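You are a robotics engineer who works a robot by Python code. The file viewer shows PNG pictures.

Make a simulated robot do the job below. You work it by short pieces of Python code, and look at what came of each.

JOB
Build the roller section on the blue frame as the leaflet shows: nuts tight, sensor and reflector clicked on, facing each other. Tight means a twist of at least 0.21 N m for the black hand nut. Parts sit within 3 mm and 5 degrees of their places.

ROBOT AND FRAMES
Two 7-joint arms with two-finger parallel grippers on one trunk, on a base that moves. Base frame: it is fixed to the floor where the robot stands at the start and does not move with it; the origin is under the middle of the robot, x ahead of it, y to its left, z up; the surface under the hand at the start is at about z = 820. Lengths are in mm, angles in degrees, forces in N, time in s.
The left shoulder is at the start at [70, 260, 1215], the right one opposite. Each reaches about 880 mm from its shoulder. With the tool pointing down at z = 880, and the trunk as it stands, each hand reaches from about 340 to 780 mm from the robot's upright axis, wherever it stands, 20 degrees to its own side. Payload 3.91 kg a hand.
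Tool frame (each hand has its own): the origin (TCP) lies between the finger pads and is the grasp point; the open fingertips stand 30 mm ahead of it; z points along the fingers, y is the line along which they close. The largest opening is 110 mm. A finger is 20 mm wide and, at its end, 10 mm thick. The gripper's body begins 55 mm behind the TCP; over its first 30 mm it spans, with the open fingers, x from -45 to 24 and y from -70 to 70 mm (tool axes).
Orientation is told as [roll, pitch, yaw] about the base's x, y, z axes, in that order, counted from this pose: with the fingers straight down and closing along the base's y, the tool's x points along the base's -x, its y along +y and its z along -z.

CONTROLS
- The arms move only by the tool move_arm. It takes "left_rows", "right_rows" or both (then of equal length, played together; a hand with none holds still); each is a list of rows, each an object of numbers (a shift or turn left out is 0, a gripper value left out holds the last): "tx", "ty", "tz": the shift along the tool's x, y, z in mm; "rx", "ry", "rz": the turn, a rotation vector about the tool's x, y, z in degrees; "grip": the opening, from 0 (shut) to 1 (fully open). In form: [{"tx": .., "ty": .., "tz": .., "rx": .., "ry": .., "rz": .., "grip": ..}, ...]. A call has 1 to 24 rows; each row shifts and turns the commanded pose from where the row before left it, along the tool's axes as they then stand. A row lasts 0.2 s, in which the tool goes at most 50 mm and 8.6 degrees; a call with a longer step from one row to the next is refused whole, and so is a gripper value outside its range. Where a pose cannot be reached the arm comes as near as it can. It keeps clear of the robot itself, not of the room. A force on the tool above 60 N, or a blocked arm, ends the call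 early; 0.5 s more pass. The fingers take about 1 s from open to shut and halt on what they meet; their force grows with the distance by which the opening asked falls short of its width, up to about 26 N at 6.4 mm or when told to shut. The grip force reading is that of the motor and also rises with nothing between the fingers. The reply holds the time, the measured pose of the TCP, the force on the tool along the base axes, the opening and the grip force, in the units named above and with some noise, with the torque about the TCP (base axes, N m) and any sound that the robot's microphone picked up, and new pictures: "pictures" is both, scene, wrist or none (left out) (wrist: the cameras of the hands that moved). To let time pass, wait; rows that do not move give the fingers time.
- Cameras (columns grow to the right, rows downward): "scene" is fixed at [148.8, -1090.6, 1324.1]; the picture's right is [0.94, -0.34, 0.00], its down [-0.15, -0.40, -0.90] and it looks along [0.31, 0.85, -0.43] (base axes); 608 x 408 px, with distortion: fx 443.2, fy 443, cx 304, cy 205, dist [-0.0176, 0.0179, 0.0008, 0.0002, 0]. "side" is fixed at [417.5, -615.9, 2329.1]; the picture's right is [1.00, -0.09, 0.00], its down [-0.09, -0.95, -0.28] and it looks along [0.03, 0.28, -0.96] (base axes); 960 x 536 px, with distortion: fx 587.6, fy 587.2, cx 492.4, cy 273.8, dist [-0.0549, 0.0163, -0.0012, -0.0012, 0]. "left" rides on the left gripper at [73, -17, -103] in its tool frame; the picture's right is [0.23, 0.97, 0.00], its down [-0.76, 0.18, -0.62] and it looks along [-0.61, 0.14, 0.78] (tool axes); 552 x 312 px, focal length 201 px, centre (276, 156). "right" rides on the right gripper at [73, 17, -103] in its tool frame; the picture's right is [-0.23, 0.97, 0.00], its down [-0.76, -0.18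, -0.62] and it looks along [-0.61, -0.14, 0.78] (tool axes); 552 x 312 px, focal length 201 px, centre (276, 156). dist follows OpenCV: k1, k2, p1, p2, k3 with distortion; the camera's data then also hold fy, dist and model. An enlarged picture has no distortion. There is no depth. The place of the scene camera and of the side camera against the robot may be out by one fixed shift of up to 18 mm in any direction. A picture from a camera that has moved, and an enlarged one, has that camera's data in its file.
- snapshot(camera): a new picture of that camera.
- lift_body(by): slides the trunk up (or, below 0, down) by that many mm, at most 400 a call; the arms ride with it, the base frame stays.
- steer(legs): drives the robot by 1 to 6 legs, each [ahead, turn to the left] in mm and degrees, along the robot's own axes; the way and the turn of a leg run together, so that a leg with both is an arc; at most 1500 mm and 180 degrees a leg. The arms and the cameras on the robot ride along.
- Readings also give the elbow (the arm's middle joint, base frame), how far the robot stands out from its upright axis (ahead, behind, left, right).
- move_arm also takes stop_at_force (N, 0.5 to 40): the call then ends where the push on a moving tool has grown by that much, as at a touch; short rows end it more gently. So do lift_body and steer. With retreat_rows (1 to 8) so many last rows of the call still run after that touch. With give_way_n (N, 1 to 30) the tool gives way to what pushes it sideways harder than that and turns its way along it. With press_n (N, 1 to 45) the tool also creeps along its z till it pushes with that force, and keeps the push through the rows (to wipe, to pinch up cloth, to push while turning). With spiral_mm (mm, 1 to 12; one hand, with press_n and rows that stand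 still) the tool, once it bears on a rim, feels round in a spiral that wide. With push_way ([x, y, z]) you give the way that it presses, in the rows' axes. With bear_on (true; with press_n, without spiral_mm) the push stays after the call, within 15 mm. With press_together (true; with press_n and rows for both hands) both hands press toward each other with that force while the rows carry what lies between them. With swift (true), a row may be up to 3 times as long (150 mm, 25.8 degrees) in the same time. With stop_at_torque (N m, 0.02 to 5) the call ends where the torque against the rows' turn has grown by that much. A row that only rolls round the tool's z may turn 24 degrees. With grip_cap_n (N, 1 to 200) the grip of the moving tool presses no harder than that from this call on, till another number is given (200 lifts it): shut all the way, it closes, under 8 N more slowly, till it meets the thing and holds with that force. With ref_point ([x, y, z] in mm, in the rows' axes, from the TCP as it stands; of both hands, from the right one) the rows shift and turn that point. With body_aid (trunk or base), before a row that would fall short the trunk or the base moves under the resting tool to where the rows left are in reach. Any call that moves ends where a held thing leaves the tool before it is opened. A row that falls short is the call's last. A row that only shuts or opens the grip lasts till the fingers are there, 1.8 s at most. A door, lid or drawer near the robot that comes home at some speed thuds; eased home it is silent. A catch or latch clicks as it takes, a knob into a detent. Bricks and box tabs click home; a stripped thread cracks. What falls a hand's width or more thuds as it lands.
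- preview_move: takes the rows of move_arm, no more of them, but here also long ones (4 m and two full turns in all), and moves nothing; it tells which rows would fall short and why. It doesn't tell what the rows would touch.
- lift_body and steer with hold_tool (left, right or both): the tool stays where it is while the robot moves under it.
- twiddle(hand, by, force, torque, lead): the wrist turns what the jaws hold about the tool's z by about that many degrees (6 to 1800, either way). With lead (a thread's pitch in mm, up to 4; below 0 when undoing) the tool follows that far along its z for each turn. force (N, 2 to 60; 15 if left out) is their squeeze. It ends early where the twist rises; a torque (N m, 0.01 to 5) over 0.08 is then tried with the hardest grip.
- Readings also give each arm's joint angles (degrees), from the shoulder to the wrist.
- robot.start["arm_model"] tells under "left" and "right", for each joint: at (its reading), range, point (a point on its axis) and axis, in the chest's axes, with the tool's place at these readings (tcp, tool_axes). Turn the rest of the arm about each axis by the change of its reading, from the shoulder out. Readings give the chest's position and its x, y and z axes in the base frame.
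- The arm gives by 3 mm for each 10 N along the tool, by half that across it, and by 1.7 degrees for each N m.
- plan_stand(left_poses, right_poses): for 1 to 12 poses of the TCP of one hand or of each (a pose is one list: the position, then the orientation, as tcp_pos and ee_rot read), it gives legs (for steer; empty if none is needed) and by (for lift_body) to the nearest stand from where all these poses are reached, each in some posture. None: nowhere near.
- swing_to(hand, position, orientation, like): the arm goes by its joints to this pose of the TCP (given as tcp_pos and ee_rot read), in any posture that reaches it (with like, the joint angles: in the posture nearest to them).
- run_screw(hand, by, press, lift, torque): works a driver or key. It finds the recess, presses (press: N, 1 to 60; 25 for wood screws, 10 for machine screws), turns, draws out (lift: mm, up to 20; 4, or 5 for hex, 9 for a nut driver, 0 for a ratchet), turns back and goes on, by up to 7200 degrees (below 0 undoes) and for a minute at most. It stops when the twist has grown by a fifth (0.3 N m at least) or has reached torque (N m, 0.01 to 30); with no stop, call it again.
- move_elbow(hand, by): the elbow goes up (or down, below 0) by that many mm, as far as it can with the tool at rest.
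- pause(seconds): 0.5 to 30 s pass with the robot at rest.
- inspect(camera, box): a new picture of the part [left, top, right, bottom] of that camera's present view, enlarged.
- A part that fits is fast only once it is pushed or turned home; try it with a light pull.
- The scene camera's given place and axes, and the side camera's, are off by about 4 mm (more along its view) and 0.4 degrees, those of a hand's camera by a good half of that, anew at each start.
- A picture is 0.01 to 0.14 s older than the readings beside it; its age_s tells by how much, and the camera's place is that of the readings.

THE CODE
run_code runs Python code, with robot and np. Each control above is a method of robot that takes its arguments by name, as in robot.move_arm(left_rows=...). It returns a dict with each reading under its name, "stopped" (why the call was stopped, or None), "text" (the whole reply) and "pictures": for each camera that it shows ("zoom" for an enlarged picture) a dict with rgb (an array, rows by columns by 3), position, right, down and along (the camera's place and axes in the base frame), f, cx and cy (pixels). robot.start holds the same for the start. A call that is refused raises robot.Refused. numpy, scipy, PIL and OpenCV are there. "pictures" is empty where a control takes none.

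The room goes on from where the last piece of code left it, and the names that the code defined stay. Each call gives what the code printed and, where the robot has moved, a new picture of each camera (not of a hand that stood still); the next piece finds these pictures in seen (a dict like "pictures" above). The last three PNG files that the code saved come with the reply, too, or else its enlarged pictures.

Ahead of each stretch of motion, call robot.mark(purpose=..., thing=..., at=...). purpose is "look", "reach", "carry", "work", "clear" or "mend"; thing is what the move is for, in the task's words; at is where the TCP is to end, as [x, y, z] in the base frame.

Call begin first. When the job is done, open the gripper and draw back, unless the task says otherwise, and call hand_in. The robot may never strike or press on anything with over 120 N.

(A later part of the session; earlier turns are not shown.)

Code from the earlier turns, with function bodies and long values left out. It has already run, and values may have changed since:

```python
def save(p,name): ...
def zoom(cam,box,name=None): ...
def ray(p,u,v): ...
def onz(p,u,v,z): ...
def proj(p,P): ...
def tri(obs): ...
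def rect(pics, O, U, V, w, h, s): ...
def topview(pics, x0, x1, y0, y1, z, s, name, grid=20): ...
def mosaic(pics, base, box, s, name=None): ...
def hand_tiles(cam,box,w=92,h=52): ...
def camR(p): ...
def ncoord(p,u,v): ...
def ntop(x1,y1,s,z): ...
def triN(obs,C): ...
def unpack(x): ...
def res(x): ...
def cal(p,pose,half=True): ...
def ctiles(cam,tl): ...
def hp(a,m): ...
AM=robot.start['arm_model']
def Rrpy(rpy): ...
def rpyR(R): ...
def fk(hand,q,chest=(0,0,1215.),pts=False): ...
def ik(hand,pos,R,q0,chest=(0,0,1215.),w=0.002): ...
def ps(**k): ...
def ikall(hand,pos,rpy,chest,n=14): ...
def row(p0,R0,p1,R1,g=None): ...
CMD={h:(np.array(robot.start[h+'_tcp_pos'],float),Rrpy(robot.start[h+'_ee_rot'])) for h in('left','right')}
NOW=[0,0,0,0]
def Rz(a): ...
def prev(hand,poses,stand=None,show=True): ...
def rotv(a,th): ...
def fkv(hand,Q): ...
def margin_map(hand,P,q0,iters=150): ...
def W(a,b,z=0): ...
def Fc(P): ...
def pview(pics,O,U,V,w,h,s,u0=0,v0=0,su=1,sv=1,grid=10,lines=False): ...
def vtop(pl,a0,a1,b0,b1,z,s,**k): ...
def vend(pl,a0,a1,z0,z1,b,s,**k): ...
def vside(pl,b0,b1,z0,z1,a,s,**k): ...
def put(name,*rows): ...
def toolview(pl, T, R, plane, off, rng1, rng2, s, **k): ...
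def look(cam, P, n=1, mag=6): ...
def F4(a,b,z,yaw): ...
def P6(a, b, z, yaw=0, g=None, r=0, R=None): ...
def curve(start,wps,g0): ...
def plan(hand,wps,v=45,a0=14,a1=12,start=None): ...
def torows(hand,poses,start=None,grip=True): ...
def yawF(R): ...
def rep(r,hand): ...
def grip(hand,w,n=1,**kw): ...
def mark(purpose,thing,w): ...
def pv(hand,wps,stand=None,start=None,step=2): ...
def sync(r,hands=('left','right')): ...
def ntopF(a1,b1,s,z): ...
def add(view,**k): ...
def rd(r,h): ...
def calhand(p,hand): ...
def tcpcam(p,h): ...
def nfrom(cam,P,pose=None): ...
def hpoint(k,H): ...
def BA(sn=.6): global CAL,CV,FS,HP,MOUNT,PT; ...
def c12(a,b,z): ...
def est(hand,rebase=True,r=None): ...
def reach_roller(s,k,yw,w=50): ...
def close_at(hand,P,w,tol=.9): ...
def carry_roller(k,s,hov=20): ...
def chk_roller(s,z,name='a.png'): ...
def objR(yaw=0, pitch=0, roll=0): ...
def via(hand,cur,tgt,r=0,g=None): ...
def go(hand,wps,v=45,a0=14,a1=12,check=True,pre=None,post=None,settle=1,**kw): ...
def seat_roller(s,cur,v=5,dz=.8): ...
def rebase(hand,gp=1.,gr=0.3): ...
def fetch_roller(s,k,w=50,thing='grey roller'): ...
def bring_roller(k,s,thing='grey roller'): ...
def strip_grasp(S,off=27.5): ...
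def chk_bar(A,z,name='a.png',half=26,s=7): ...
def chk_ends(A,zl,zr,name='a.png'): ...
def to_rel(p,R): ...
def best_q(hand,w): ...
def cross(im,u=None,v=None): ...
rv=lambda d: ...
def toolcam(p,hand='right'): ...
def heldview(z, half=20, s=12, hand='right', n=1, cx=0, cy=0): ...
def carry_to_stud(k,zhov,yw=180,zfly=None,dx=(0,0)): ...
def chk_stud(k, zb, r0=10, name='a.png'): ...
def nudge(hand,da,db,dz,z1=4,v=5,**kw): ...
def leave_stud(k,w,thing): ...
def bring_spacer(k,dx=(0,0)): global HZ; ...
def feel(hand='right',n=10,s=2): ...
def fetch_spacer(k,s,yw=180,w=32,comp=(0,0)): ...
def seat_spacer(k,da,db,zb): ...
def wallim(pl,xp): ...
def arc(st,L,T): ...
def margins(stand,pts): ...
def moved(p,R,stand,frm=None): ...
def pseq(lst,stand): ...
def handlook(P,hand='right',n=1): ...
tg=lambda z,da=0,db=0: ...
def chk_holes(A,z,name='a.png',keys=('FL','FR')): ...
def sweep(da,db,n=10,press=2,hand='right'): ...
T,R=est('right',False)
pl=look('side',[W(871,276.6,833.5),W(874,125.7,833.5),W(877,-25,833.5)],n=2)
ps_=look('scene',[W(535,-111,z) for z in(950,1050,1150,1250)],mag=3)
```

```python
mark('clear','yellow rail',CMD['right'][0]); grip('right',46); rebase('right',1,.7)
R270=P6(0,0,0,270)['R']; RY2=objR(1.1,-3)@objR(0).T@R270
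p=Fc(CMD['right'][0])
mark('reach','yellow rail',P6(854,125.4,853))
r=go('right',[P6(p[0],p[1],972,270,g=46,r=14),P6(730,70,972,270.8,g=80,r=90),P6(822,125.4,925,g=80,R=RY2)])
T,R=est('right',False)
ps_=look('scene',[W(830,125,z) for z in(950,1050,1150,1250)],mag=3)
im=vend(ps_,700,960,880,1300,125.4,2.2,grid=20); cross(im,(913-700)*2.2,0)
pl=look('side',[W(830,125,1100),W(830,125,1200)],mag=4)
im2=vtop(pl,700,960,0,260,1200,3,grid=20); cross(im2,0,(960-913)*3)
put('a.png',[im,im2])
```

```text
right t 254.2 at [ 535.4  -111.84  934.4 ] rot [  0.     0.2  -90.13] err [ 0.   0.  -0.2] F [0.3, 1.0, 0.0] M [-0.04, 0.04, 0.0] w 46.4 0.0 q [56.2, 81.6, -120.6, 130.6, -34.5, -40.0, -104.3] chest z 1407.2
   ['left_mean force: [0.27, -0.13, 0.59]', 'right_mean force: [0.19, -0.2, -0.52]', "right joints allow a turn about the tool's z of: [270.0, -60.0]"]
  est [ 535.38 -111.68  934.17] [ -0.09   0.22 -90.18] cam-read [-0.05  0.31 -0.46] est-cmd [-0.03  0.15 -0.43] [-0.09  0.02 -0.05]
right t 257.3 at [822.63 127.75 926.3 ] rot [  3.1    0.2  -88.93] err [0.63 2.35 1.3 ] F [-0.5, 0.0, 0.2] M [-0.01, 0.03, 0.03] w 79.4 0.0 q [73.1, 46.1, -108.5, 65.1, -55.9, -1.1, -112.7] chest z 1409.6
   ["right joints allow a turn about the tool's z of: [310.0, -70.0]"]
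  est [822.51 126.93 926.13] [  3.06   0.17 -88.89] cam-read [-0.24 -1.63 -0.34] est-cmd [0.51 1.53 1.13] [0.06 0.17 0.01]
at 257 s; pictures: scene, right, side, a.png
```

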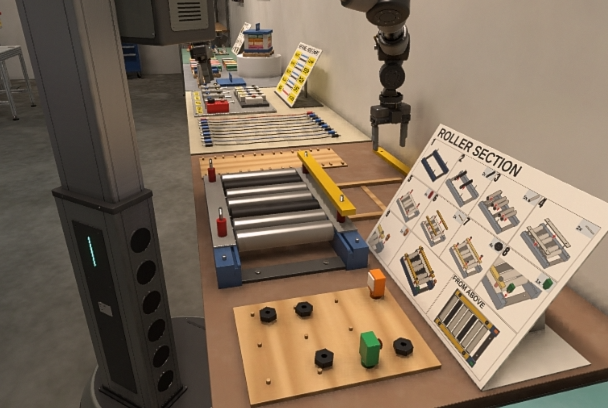

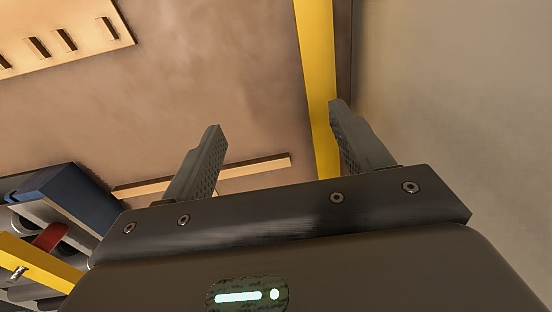

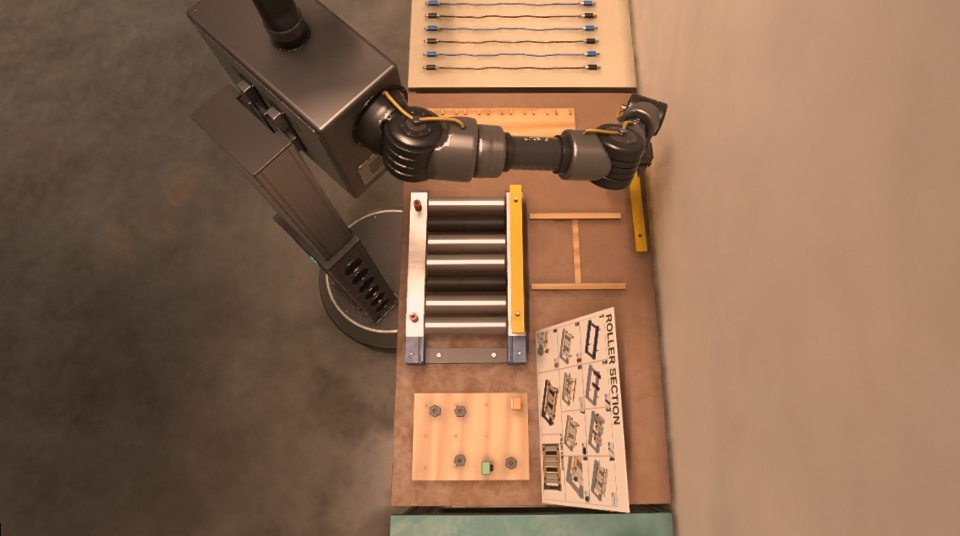

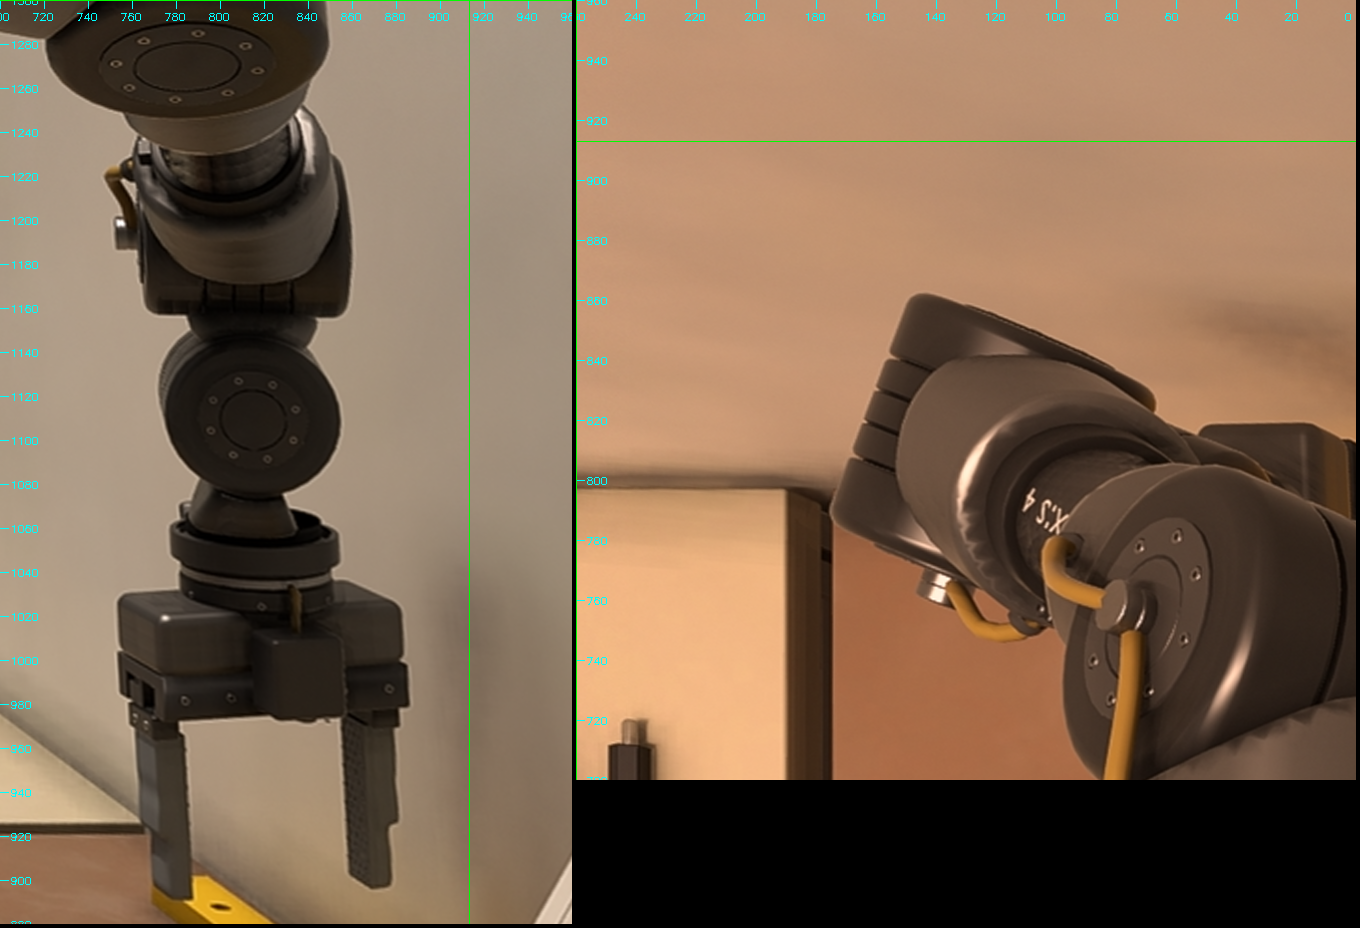

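```python
tl=handlook([W(880,b,833.5) for b in(125,150,175,200)]+[W(900,b,833.5) for b in(150,175,200)])
base=calhand(robot.snapshot(camera='right')['pictures']['right'],'right'); print(Fc(base['o']) if 'o' in base else base.keys())
put('a.png',[vtop(tl,845,925,100,215,833.6,8,grid=5),vtop(tl,845,925,100,215,820.3,8,grid=5)])
```

```text
dict_keys(['position', 'right', 'down', 'along', 'f', 'cx', 'cy', 'age_s', 'rgb'])
at 257 s; pictures: a.png
```

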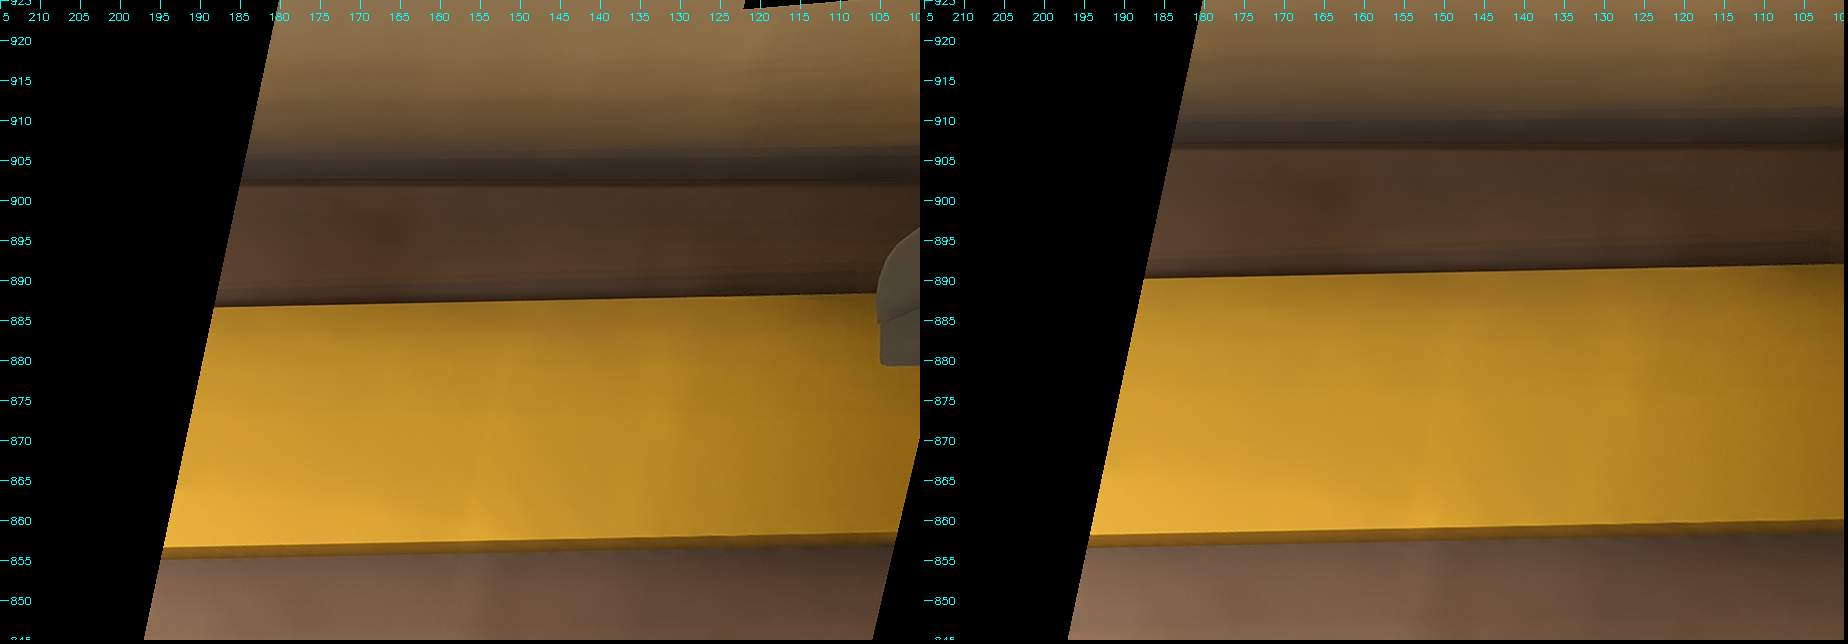

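```python
CMD['right']=(T,CMD['right'][1])
r=go('right',[P6(850,125.4,898,R=RY2,r=20),P6(850,125.4,872,R=RY2)],v=20,a0=8,a1=6)
T,R=est('right',False)
tip=T+R@[0,39.7,30]; print('far tip inner',Fc(tip),'near tip',Fc(T+R@[0,-49.7,30]))
tl=handlook([W(885,b,833.5) for b in(110,135,160)]+[W(905,b,833.5) for b in(110,135,160)])
put('a.png',[vtop(tl,845,925,90,180,833.6,8,grid=5),vtop(tl,845,925,90,180,tip[2],8,grid=5)])
```

```text
right t 258.9 at [850.61 124.56 869.1 ] rot [  3.     0.1  -88.83] err [ 0.61 -0.84 -2.9 ] F [-1.0, -0.4, 0.2] M [-0.03, 0.02, -0.02] w 79.4 0.0 q [66.4, 37.3, -111.4, 42.8, -49.4, 8.7, -120.7] chest z 1409.6
   ["right joints allow a turn about the tool's z of: [360.0, -70.0]"]
  est [850.31 124.47 869.01] [  3.     0.14 -88.85] cam-read [-0.6  -0.19 -0.18] est-cmd [ 0.31 -0.93 -2.99] [-0.    0.14  0.05]
far tip inner [891.51 125.37 841.13] near tip [802.25 123.58 836.45]
at 259 s; pictures: scene, right, side, a.png
```

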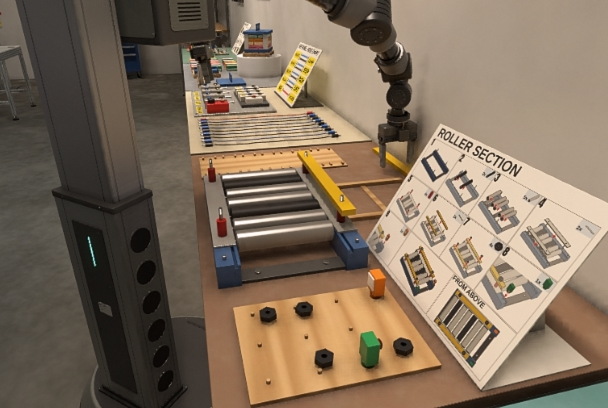

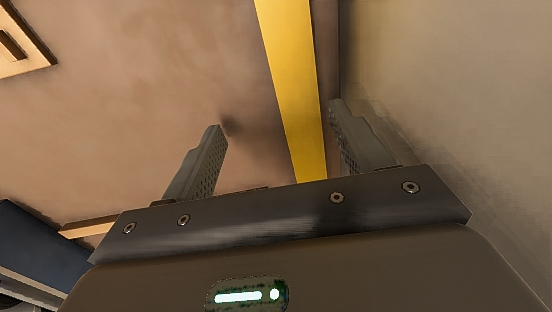

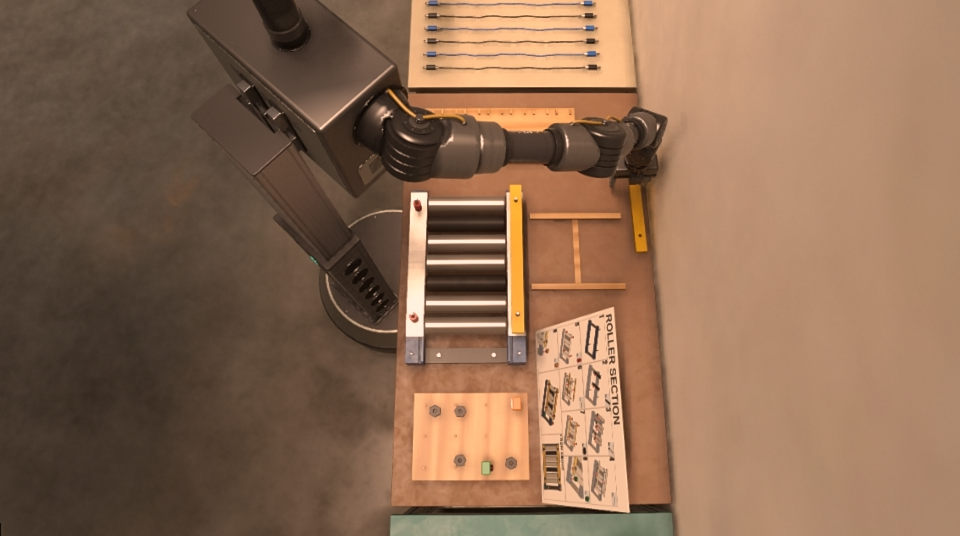

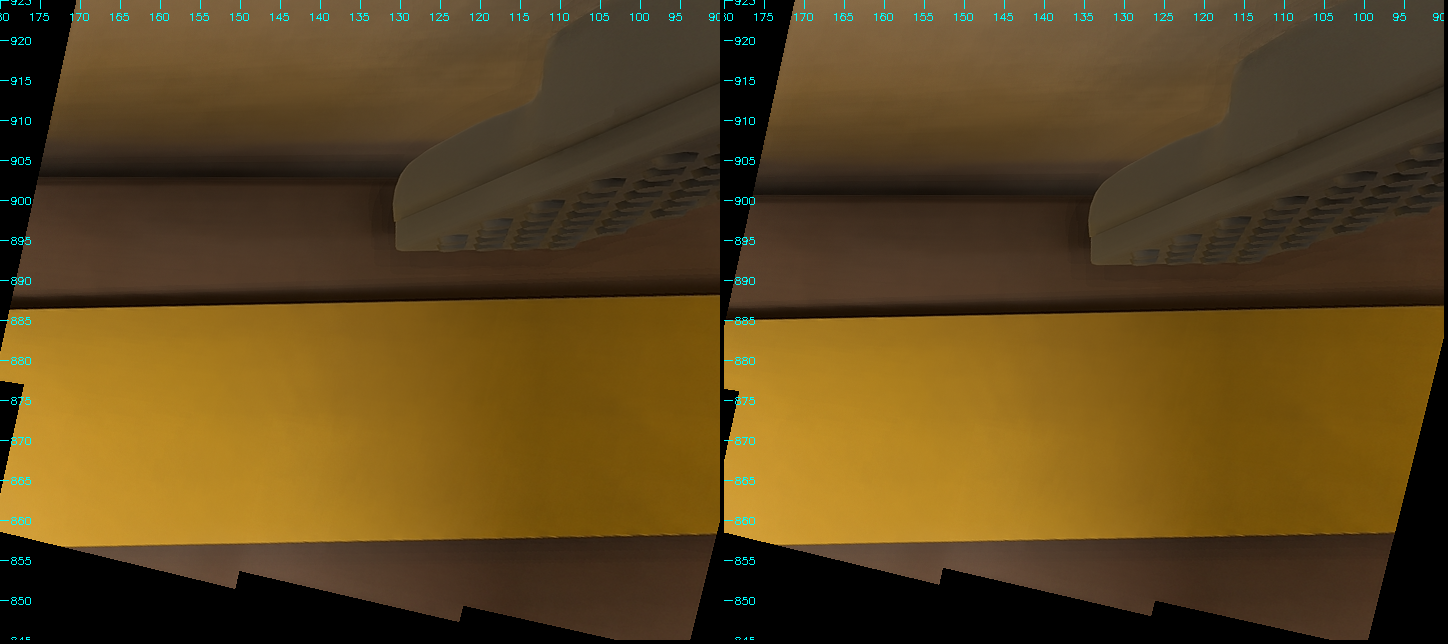

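```python
CMD['right']=(T,CMD['right'][1])
r=go('right',[P6(849.8,124.5,854.6,R=RY2)],v=5,a0=4,a1=4,stop_at_force=5)
T,R=est('right',False)
if not r['stopped'] and T[2]<857:
    r=grip('right',0)
    T,R=est('right',False)
pl=look('side',[W(850,276.6,833.5),W(855,-25,833.5)],n=2)
put('a.png',[cross(vtop(pl,849-40,849+40,276.6-55,276.6+55,833.5,6,grid=5)),cross(vtop(pl,855-40,855+40,-25.1-55,-25.1+55,833.5,6,grid=5))])
```

```text
right t 260.1 at [850.56 125.06 856.2 ] rot [  3.1    0.2  -88.83] err [0.76 0.56 1.6 ] F [0.0, -0.3, 0.4] M [0.0, 0.0, -0.01] w 79.4 0.1 q [64.6, 35.2, -112.1, 38.4, -48.0, 10.7, -121.5] chest z 1409.6
   ["right joints allow a turn about the tool's z of: [360.0, -70.0]"]
  est [849.85 124.75 856.29] [  3.07   0.2  -88.86] cam-read [-1.44 -0.61  0.18] est-cmd [0.05 0.25 1.69] [0.07 0.2  0.04]
right t 261.1 at [850.06 125.11 856.7 ] rot [  3.     0.2  -88.83] err [0.26 0.61 2.1 ] F [0.2, -0.2, 0.9] M [0.05, 0.05, -0.02] w 29.9 25.7 q [64.7, 35.2, -112.1, 38.5, -48.1, 10.7, -121.4] chest z 1409.6
   ['left_mean force: [0.21, -0.05, 0.13]', 'right_mean force: [0.08, -0.27, 0.19]', "right joints allow a turn about the tool's z of: [360.0, -70.0]"]
  est [849.73 125.19 857.22] [  2.97   0.19 -88.9 ] cam-read [-0.66  0.15  1.03] est-cmd [-0.07  0.69  2.62] [-0.03  0.19  0.  ]
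at 261 s; pictures: scene, right, side, a.png
```

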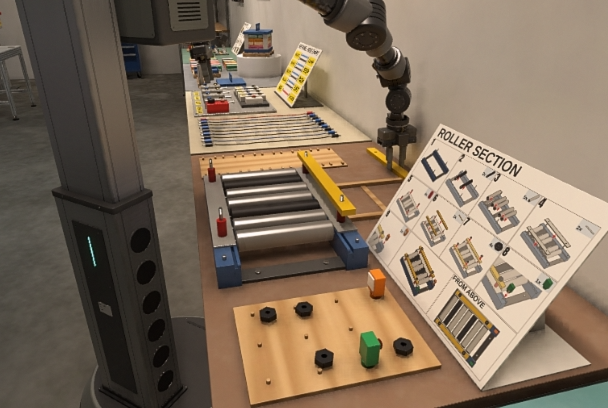

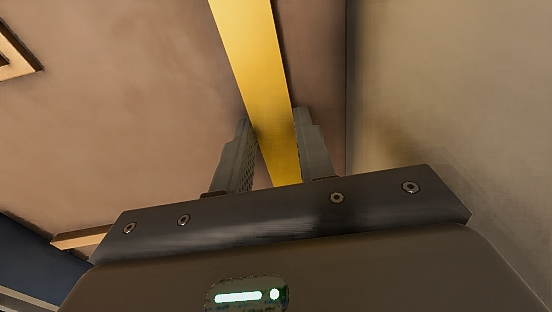

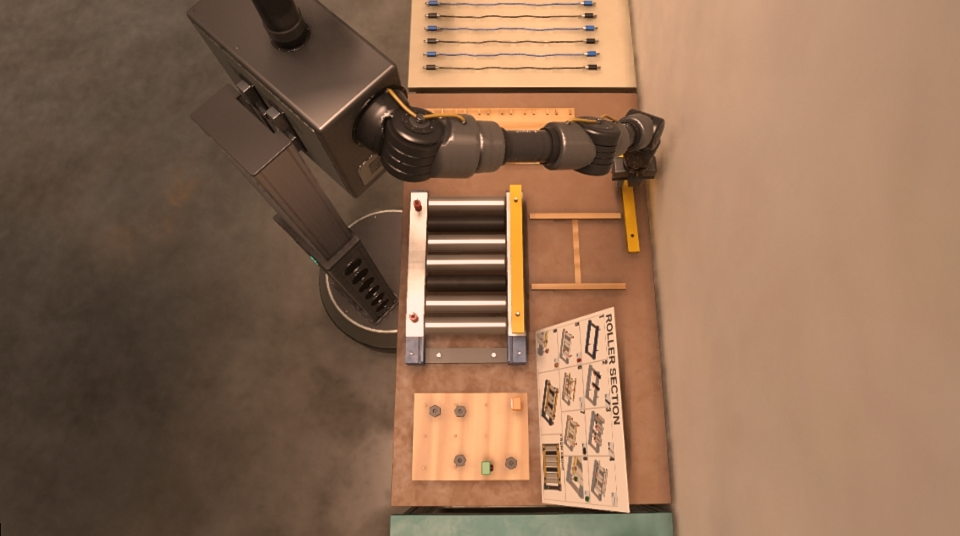

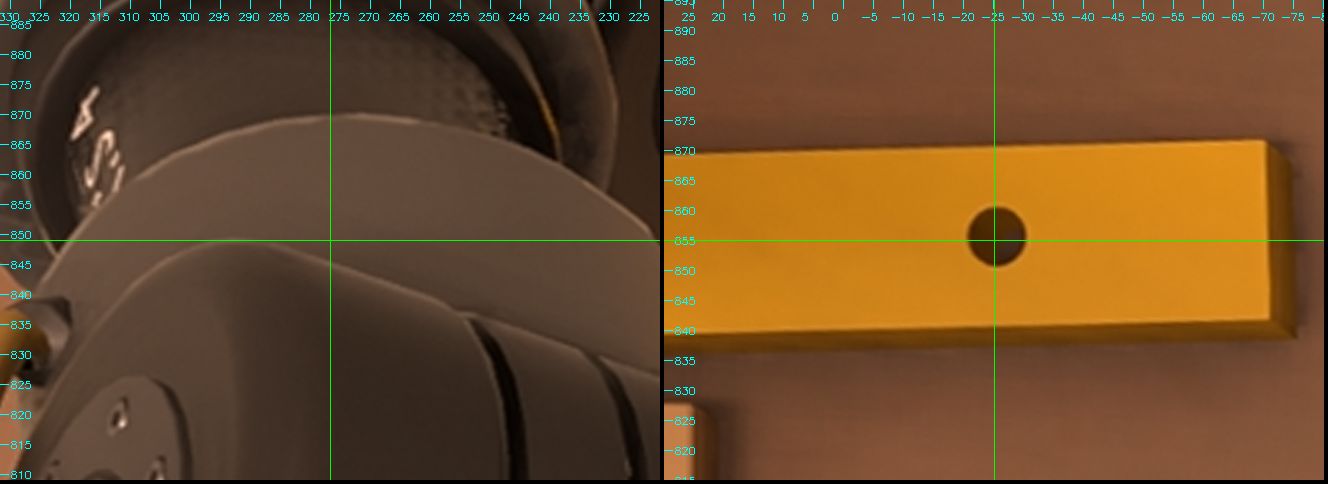

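```python
G2=(T.copy(),R.copy())
pts3=[(279.3,-111.7,947),(279.3,-111.7,1000),(279.3,38.7,957),(279.3,38.7,995),(279.3,-262,957),(279.3,-262,990),(535.5,38.8,957),(535.5,38.8,995),(517.8,-611.9,858),(457,-622,875),(274.4,-350,965)]
cands=[[x,y,h,t] for x in range(-100,-29,15) for y in range(-90,11,20) for h in range(0,21,4) for t in(170,192,210)]
P=[]
for s in cands:
    D=Rz(-s[2]); P+= [D@(W(*p)-[s[0],s[1],s[3]+1215]) for p in pts3]
P=np.array(P);P[:,1]*=-1
Q,M,J=margin_map('left',P,AM['left']['at']); M=M.reshape(len(cands),-1)
for i in np.argsort(-M.min(1))[:14]: print(cands[i],np.round(M[i]))
```

```text
[-100, -50, 12, 210] [23. 19. 20. 20. 17. 11. 14. 18. 13. 42. 16.]
[-55, -30, 4, 210] [22. 17. 14. 13. 15. 10. 10. 13. 14. 39. 14.]
[-70, -50, 8, 210] [22. 18. 15. 15. 15.  9. 11. 15. 23. 41. 13.]
[-70, -30, 8, 210] [22. 16. 18. 17. 15.  9. 16. 18. 14. 41. 14.]
[-100, -90, 16, 210] [23. 20. 19. 19. 15.  9. 14. 18. 35. 44. 12.]
[-85, -70, 12, 210] [23. 19. 17. 17. 15.  9. 12. 16. 30. 42. 13.]
[-85, -30, 12, 210] [22. 15. 22. 21. 15.  9. 22. 23. 13. 43. 15.]
[-85, -50, 12, 210] [23. 17. 19. 19. 15.  9. 17. 20. 23. 42. 14.]
[-100, -30, 16, 210] [23. 14. 23. 24. 14.  9. 25. 24.  9. 42. 15.]
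[-100, -70, 16, 210] [23. 18. 21. 21. 14.  9. 19. 22. 28. 44. 13.]
[-100, -50, 16, 210] [23. 16. 23. 23. 14.  9. 24. 23. 21. 45. 14.]
[-85, -50, 8, 192] [22. 18. 16. 15. 14.  9.  9. 13. 22. 38. 13.]
[-85, -30, 8, 192] [22. 16. 18. 18. 14.  9. 14. 17. 11. 38. 14.]
[-100, -70, 12, 192] [23. 19. 18. 17. 14.  9. 11. 14. 28. 40. 12.]
at 261 s; pictures: none, as the robot has not moved
```

```python
SC=arc([106.4,48.3,42.0],-228,-29)+[NOW[3]]; NOW[3]=194.6; SC[3]=194.6; print(SC)
CMD['right']=G2
hov=P6(279.3,-111.65,1004,270)
pre=moved(hov['p'],hov['R'],NOW,SC); print(Fc(pre[0]),yawF(pre[1]))
wY2=[P6(848,124.5,895,R=RY2,r=30),P6(700,140,1004,278,r=110),dict(p=pre[0],R=pre[1],g=None,r=0)]
pv('right',wY2)
L=[hov,P6(279.3,-111.65,947,270),P6(279.3,-111.65,990,270),P6(320,-400,960,220),P6(331.6,-486.8,858,210),P6(320,-400,985,200),P6(279.3,-262,990,200),P6(279.3,-262,955,200),P6(279.3,-262,990,200),P6(394,-488,900,180),P6(394,-488,858,180),P6(300,-300,995,180),P6(279.3,38.7,995,200),P6(279.3,38.7,955,200),P6(394,-605,900,187),P6(394,-605,858,187),P6(535.5,38.8,995,200),P6(535.5,38.8,955,200),P6(517.8,-611.9,920,200),P6(517.8,-611.9,858,202),P6(535.4,-262,990,200),P6(457,-622,875,180),P6(274.4,-350,965,180),P6(274.4,-350,915,180)]
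pseq(L,SC)
```

```text
[np.float64(-93.68661787018368), np.float64(-55.85850051955585), 13.0, 194.6]
[ 446.24  194.61 1004.  ] [  0.   0. -61.]
every row is in reach
refused row 19 goes too far
at 261 s; pictures: scene, side
```

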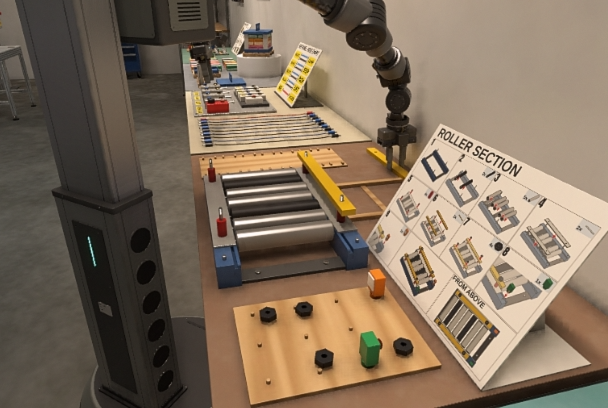

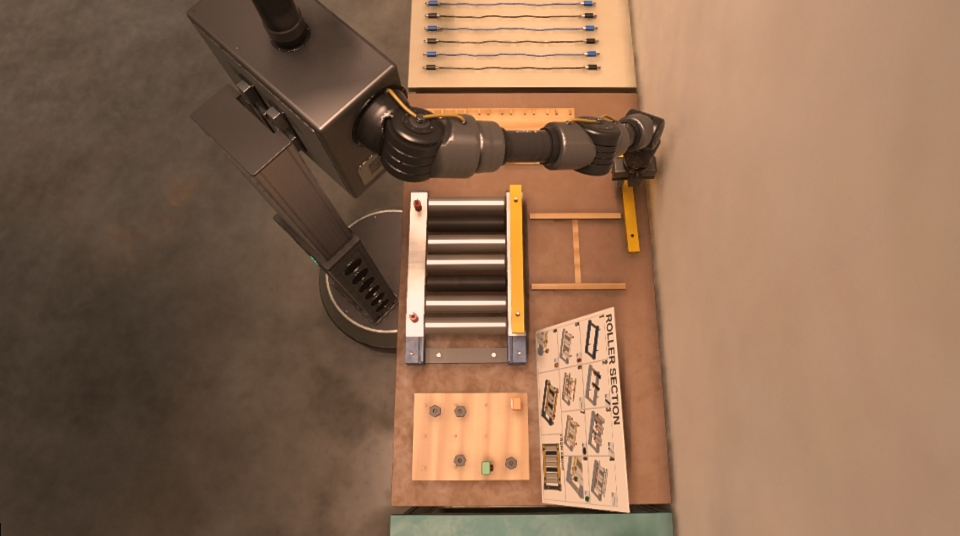

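```python
pseq(L[:14],SC); pseq([hov]+L[14:18],SC); pseq([hov]+L[18:],SC)
```

```text
every row is in reach
every row is in reach
every row is in reach
at 261 s; pictures: scene, side
```

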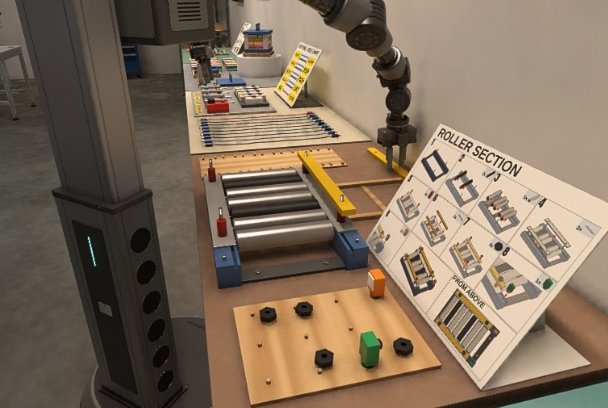

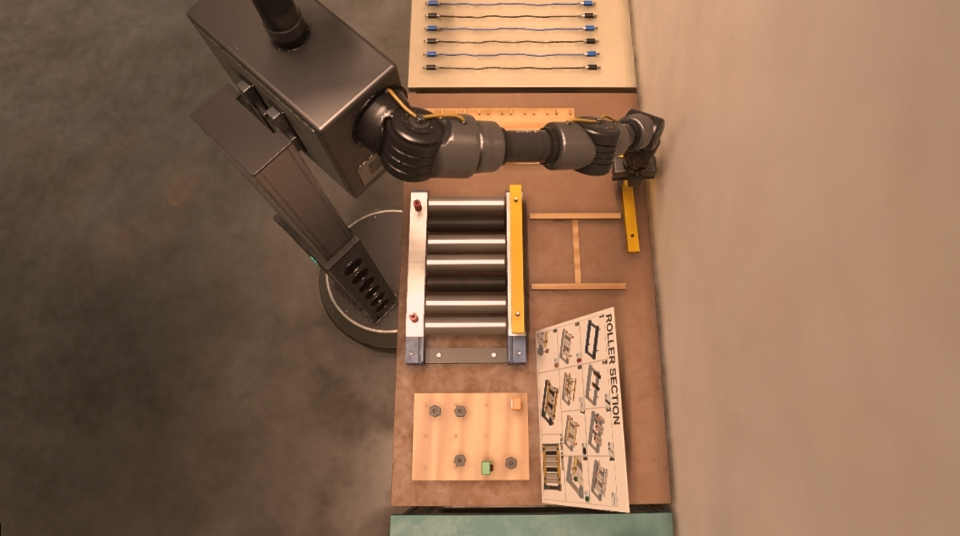

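```python
mark('carry','yellow rail',P6(279.3,-111.65,947))
r=go('right',wY2,v=38,a0=9,settle=0)
if not r['stopped'] and r['right_width']>28 and r['right_ft_force'][2]>-4:
    r=robot.steer(legs=[[-228,-29]]); sync(r); rep(r,'right')
T,R=est('right',False)
chk_bar(Fc(T)[0],T[2]-23,'a.png')
```

```text
right t 264.8 at [ 446.7   194.83 1003.2 ] rot [  0.    -0.2  -61.13] err [ 0.46  0.22 -0.8 ] F [0.5, -0.5, -1.8] M [-0.02, 0.01, 0.0] w 29.9 25.9 q [83.5, 18.8, -119.0, 128.4, -68.6, -23.7, -55.3] chest z 1410.5
   ["right joints allow a turn about the tool's z of: [220.0, -110.0]"]
stand [-98.6 -54.9  12.8 195.7] [-101.0, -52.7, 12.7] None
right t 267.1 at [ 277.02 -115.23 1001.9 ] rot [  0.    -0.2  -90.23] err [0. 0. 0.] F [-0.1, -0.8, -1.1] M [-0.03, 0.0, 0.0] w 29.9 25.9 q [83.4, 18.9, -119.1, 128.5, -68.7, -23.8, -55.2] chest z 1410.7
  est [ 276.46 -114.73 1001.76] [ -0.02  -0.18 -90.26] cam-read [-1.13  1.   -0.28] est-cmd [-0.56  0.5  -0.14] [-0.02  0.02 -0.03]
at 267 s; pictures: scene, right, left, side, a.png
```

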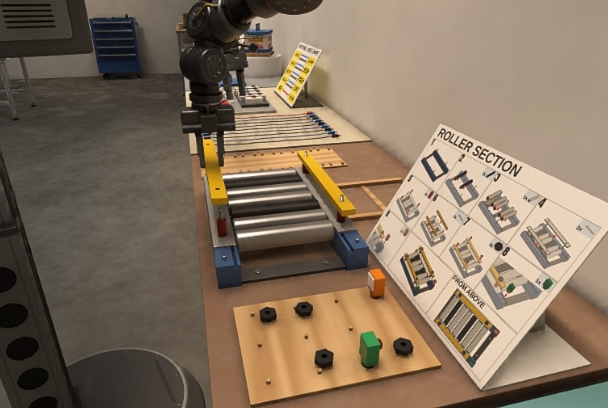

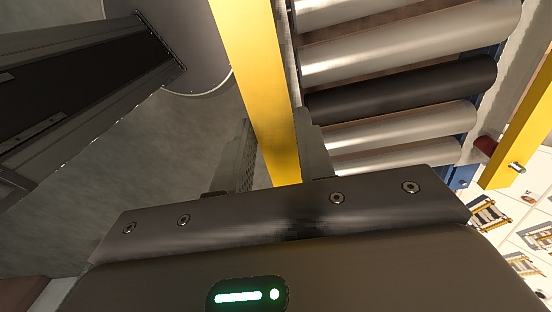

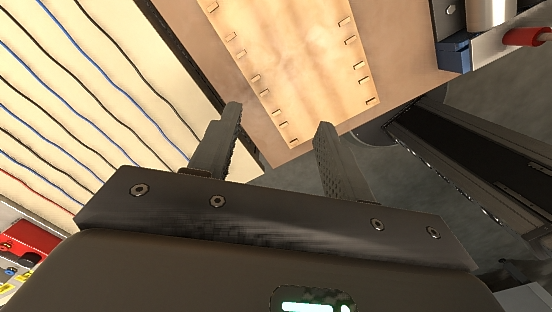

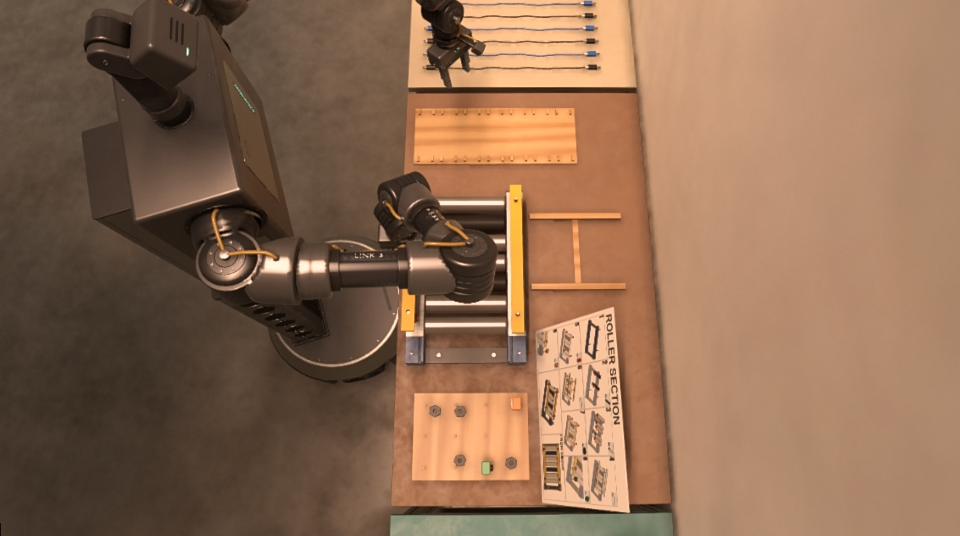

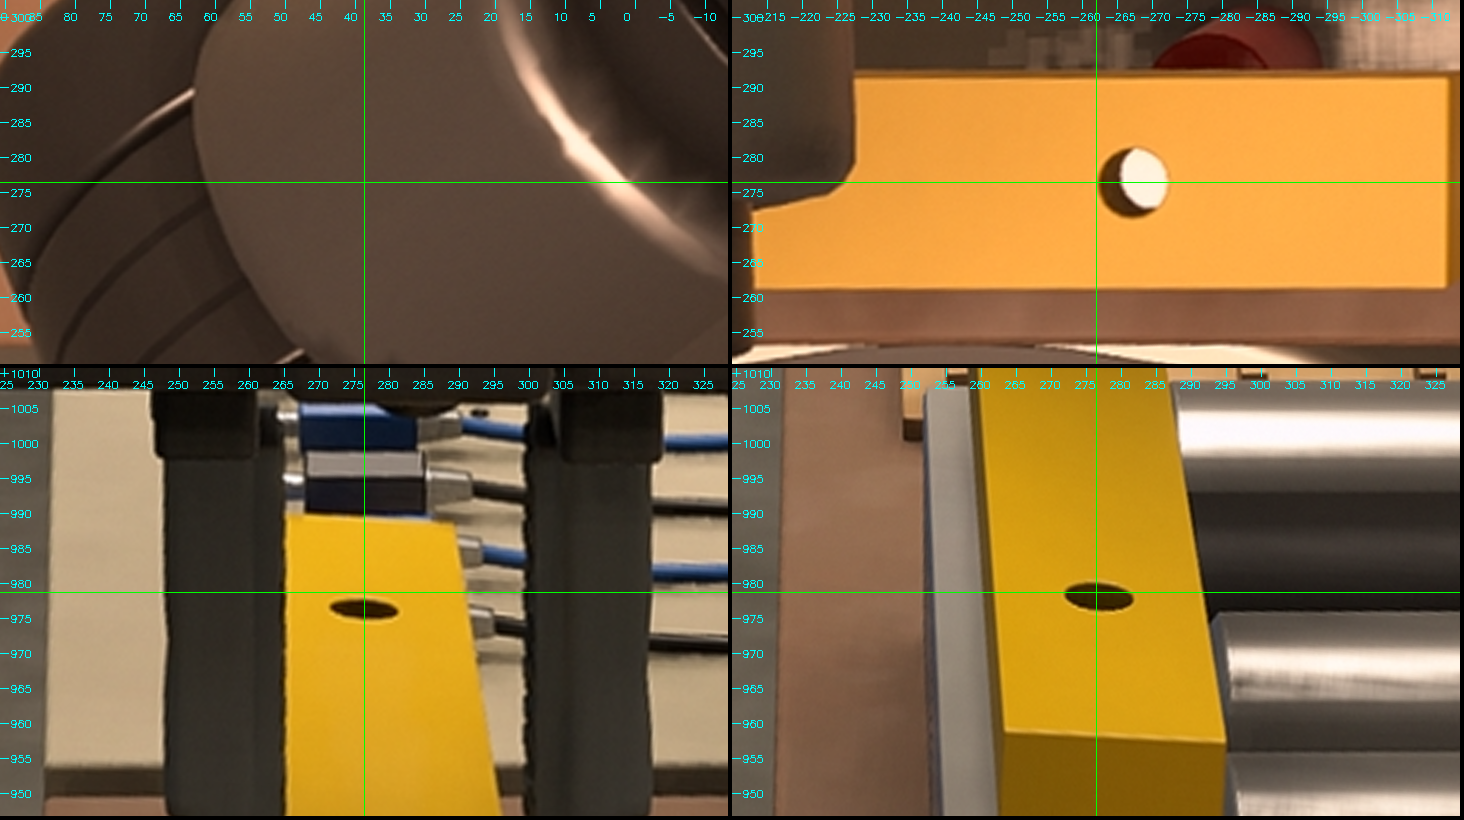

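```python
CMD['right']=(T,R)
cur=((276.4,-117.4,979.25),objR(0.08,3.15,-0.44))
tgN=lambda z,da=0,db=0:((279.33+da,-111.6+db,z),objR(-.03))
r=go('right',[via('right',cur,tgN(972),r=5),via('right',cur,tgN(953.5))],v=8,a0=6,a1=5)
T,R=est('right',False); chk_holes(279.3,953.5,keys=('NL','NR'))
put('b.png',vend(look('scene',W(279,-307,947),n=3),255,305,935,960,-307,18,grid=2))
```

```text
right t 268.7 at [ 277.55 -108.56  977.5 ] rot [  3.     0.   -90.23] err [-0.61  0.54  1.5 ] F [0.2, 0.1, -1.8] M [-0.04, 0.03, 0.01] w 29.9 25.9 q [80.1, 16.9, -120.6, 125.4, -68.9, -29.3, -55.4] chest z 1409.9
   ["right joints allow a turn about the tool's z of: [230.0, -110.0]"]
  est [ 277.81 -108.25  977.23] [  2.98   0.04 -90.36] cam-read [ 0.53  0.62 -0.54] est-cmd [-0.35  0.85  1.23] [-0.14 -0.24  0.03]
at 269 s; pictures: scene, right, side, a.png, b.png
```

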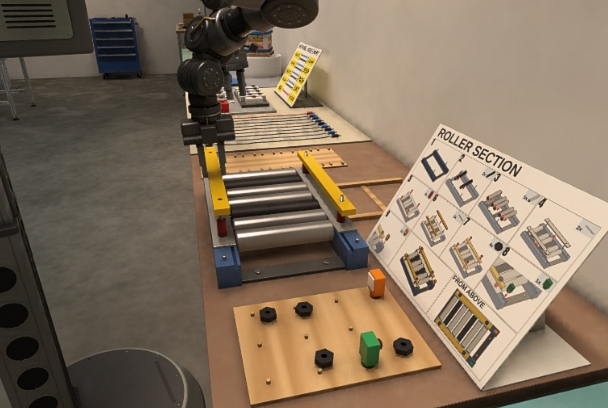

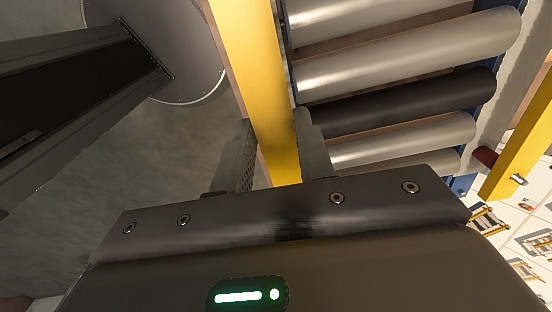

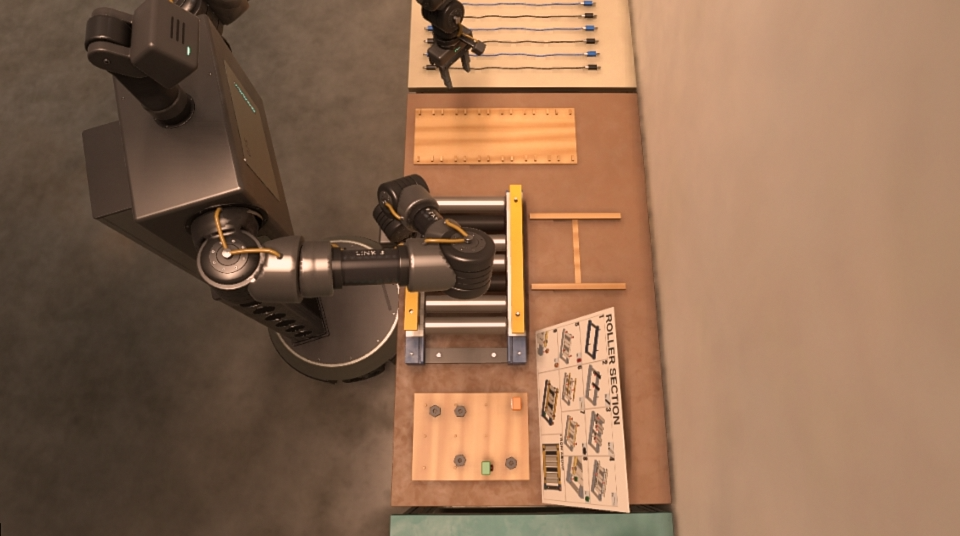

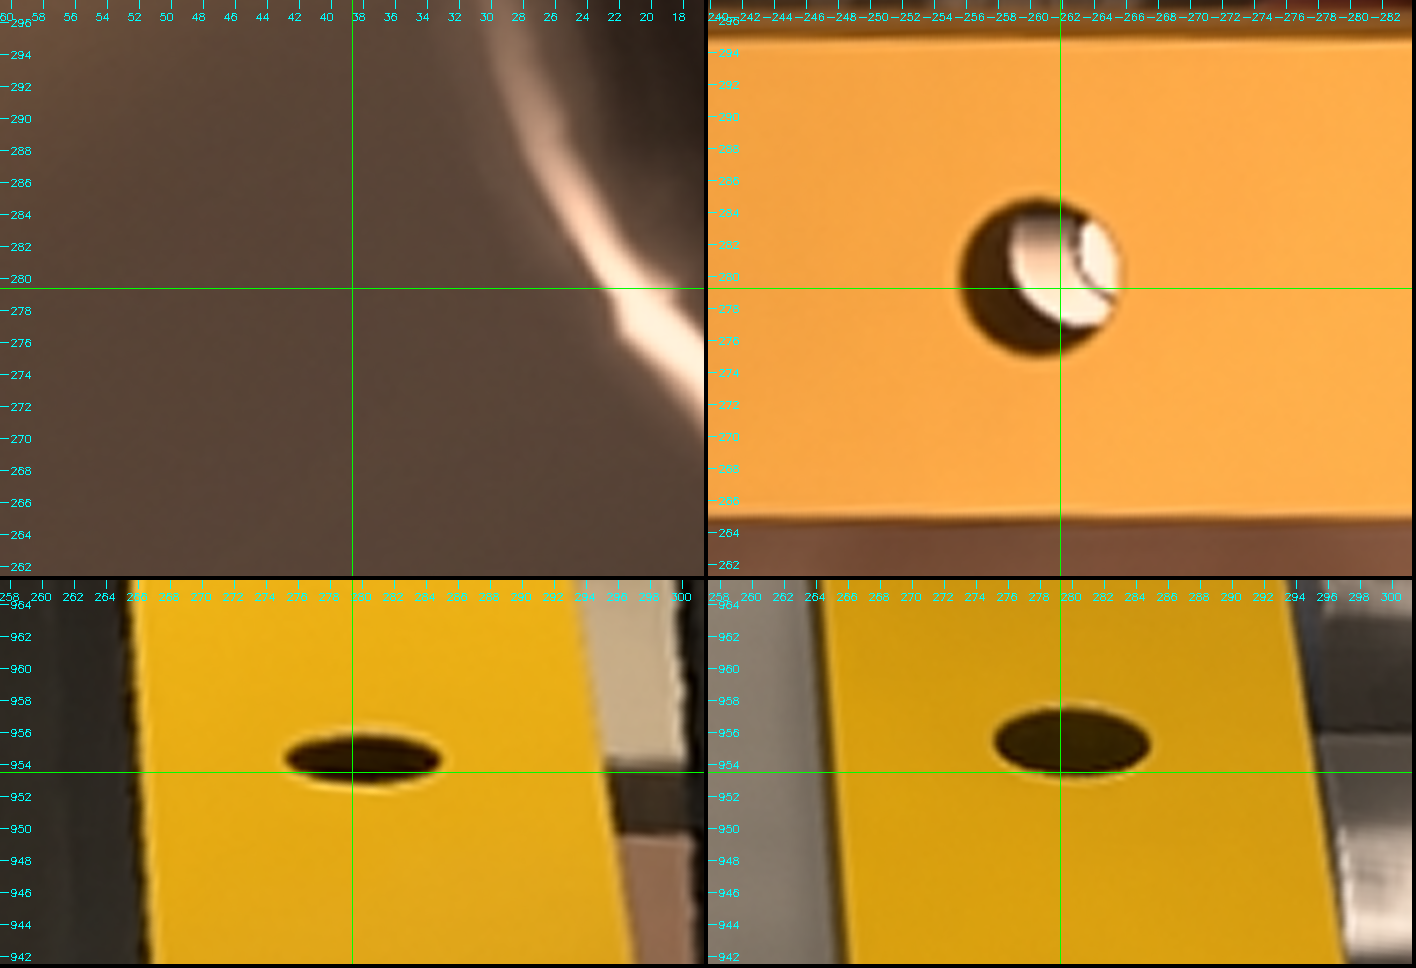

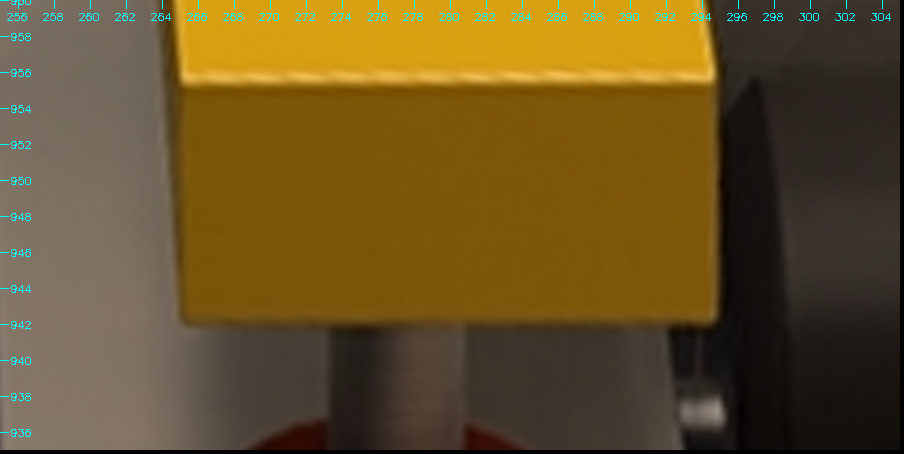

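```python
CMD['right']=(T,R)
r=nudge('right',-1.0,-1.1,-14.5,z1=3,v=4,stop_at_force=4)
T,R=est('right',False); chk_holes(279.3,940,keys=('NL','NR'))
```

```text
right t 270.1 at [ 277.5  -110.27  963.3 ] rot [  3.     0.   -90.23] err [ 0.68 -0.92  0.57] F [0.8, 0.2, -2.0] M [0.01, 0.02, -0.01] w 29.9 26.1 q [78.0, 17.3, -121.2, 123.3, -67.7, -30.8, -58.0] chest z 1409.9
   ["right joints allow a turn about the tool's z of: [230.0, -110.0]"]
  est [ 277.81 -109.62  963.03] [  3.03   0.07 -90.29] cam-read [ 0.62  1.3  -0.55] est-cmd [ 1.   -0.27  0.3 ] [0.05 0.04 0.07]
at 270 s; pictures: scene, right, side, a.png
```

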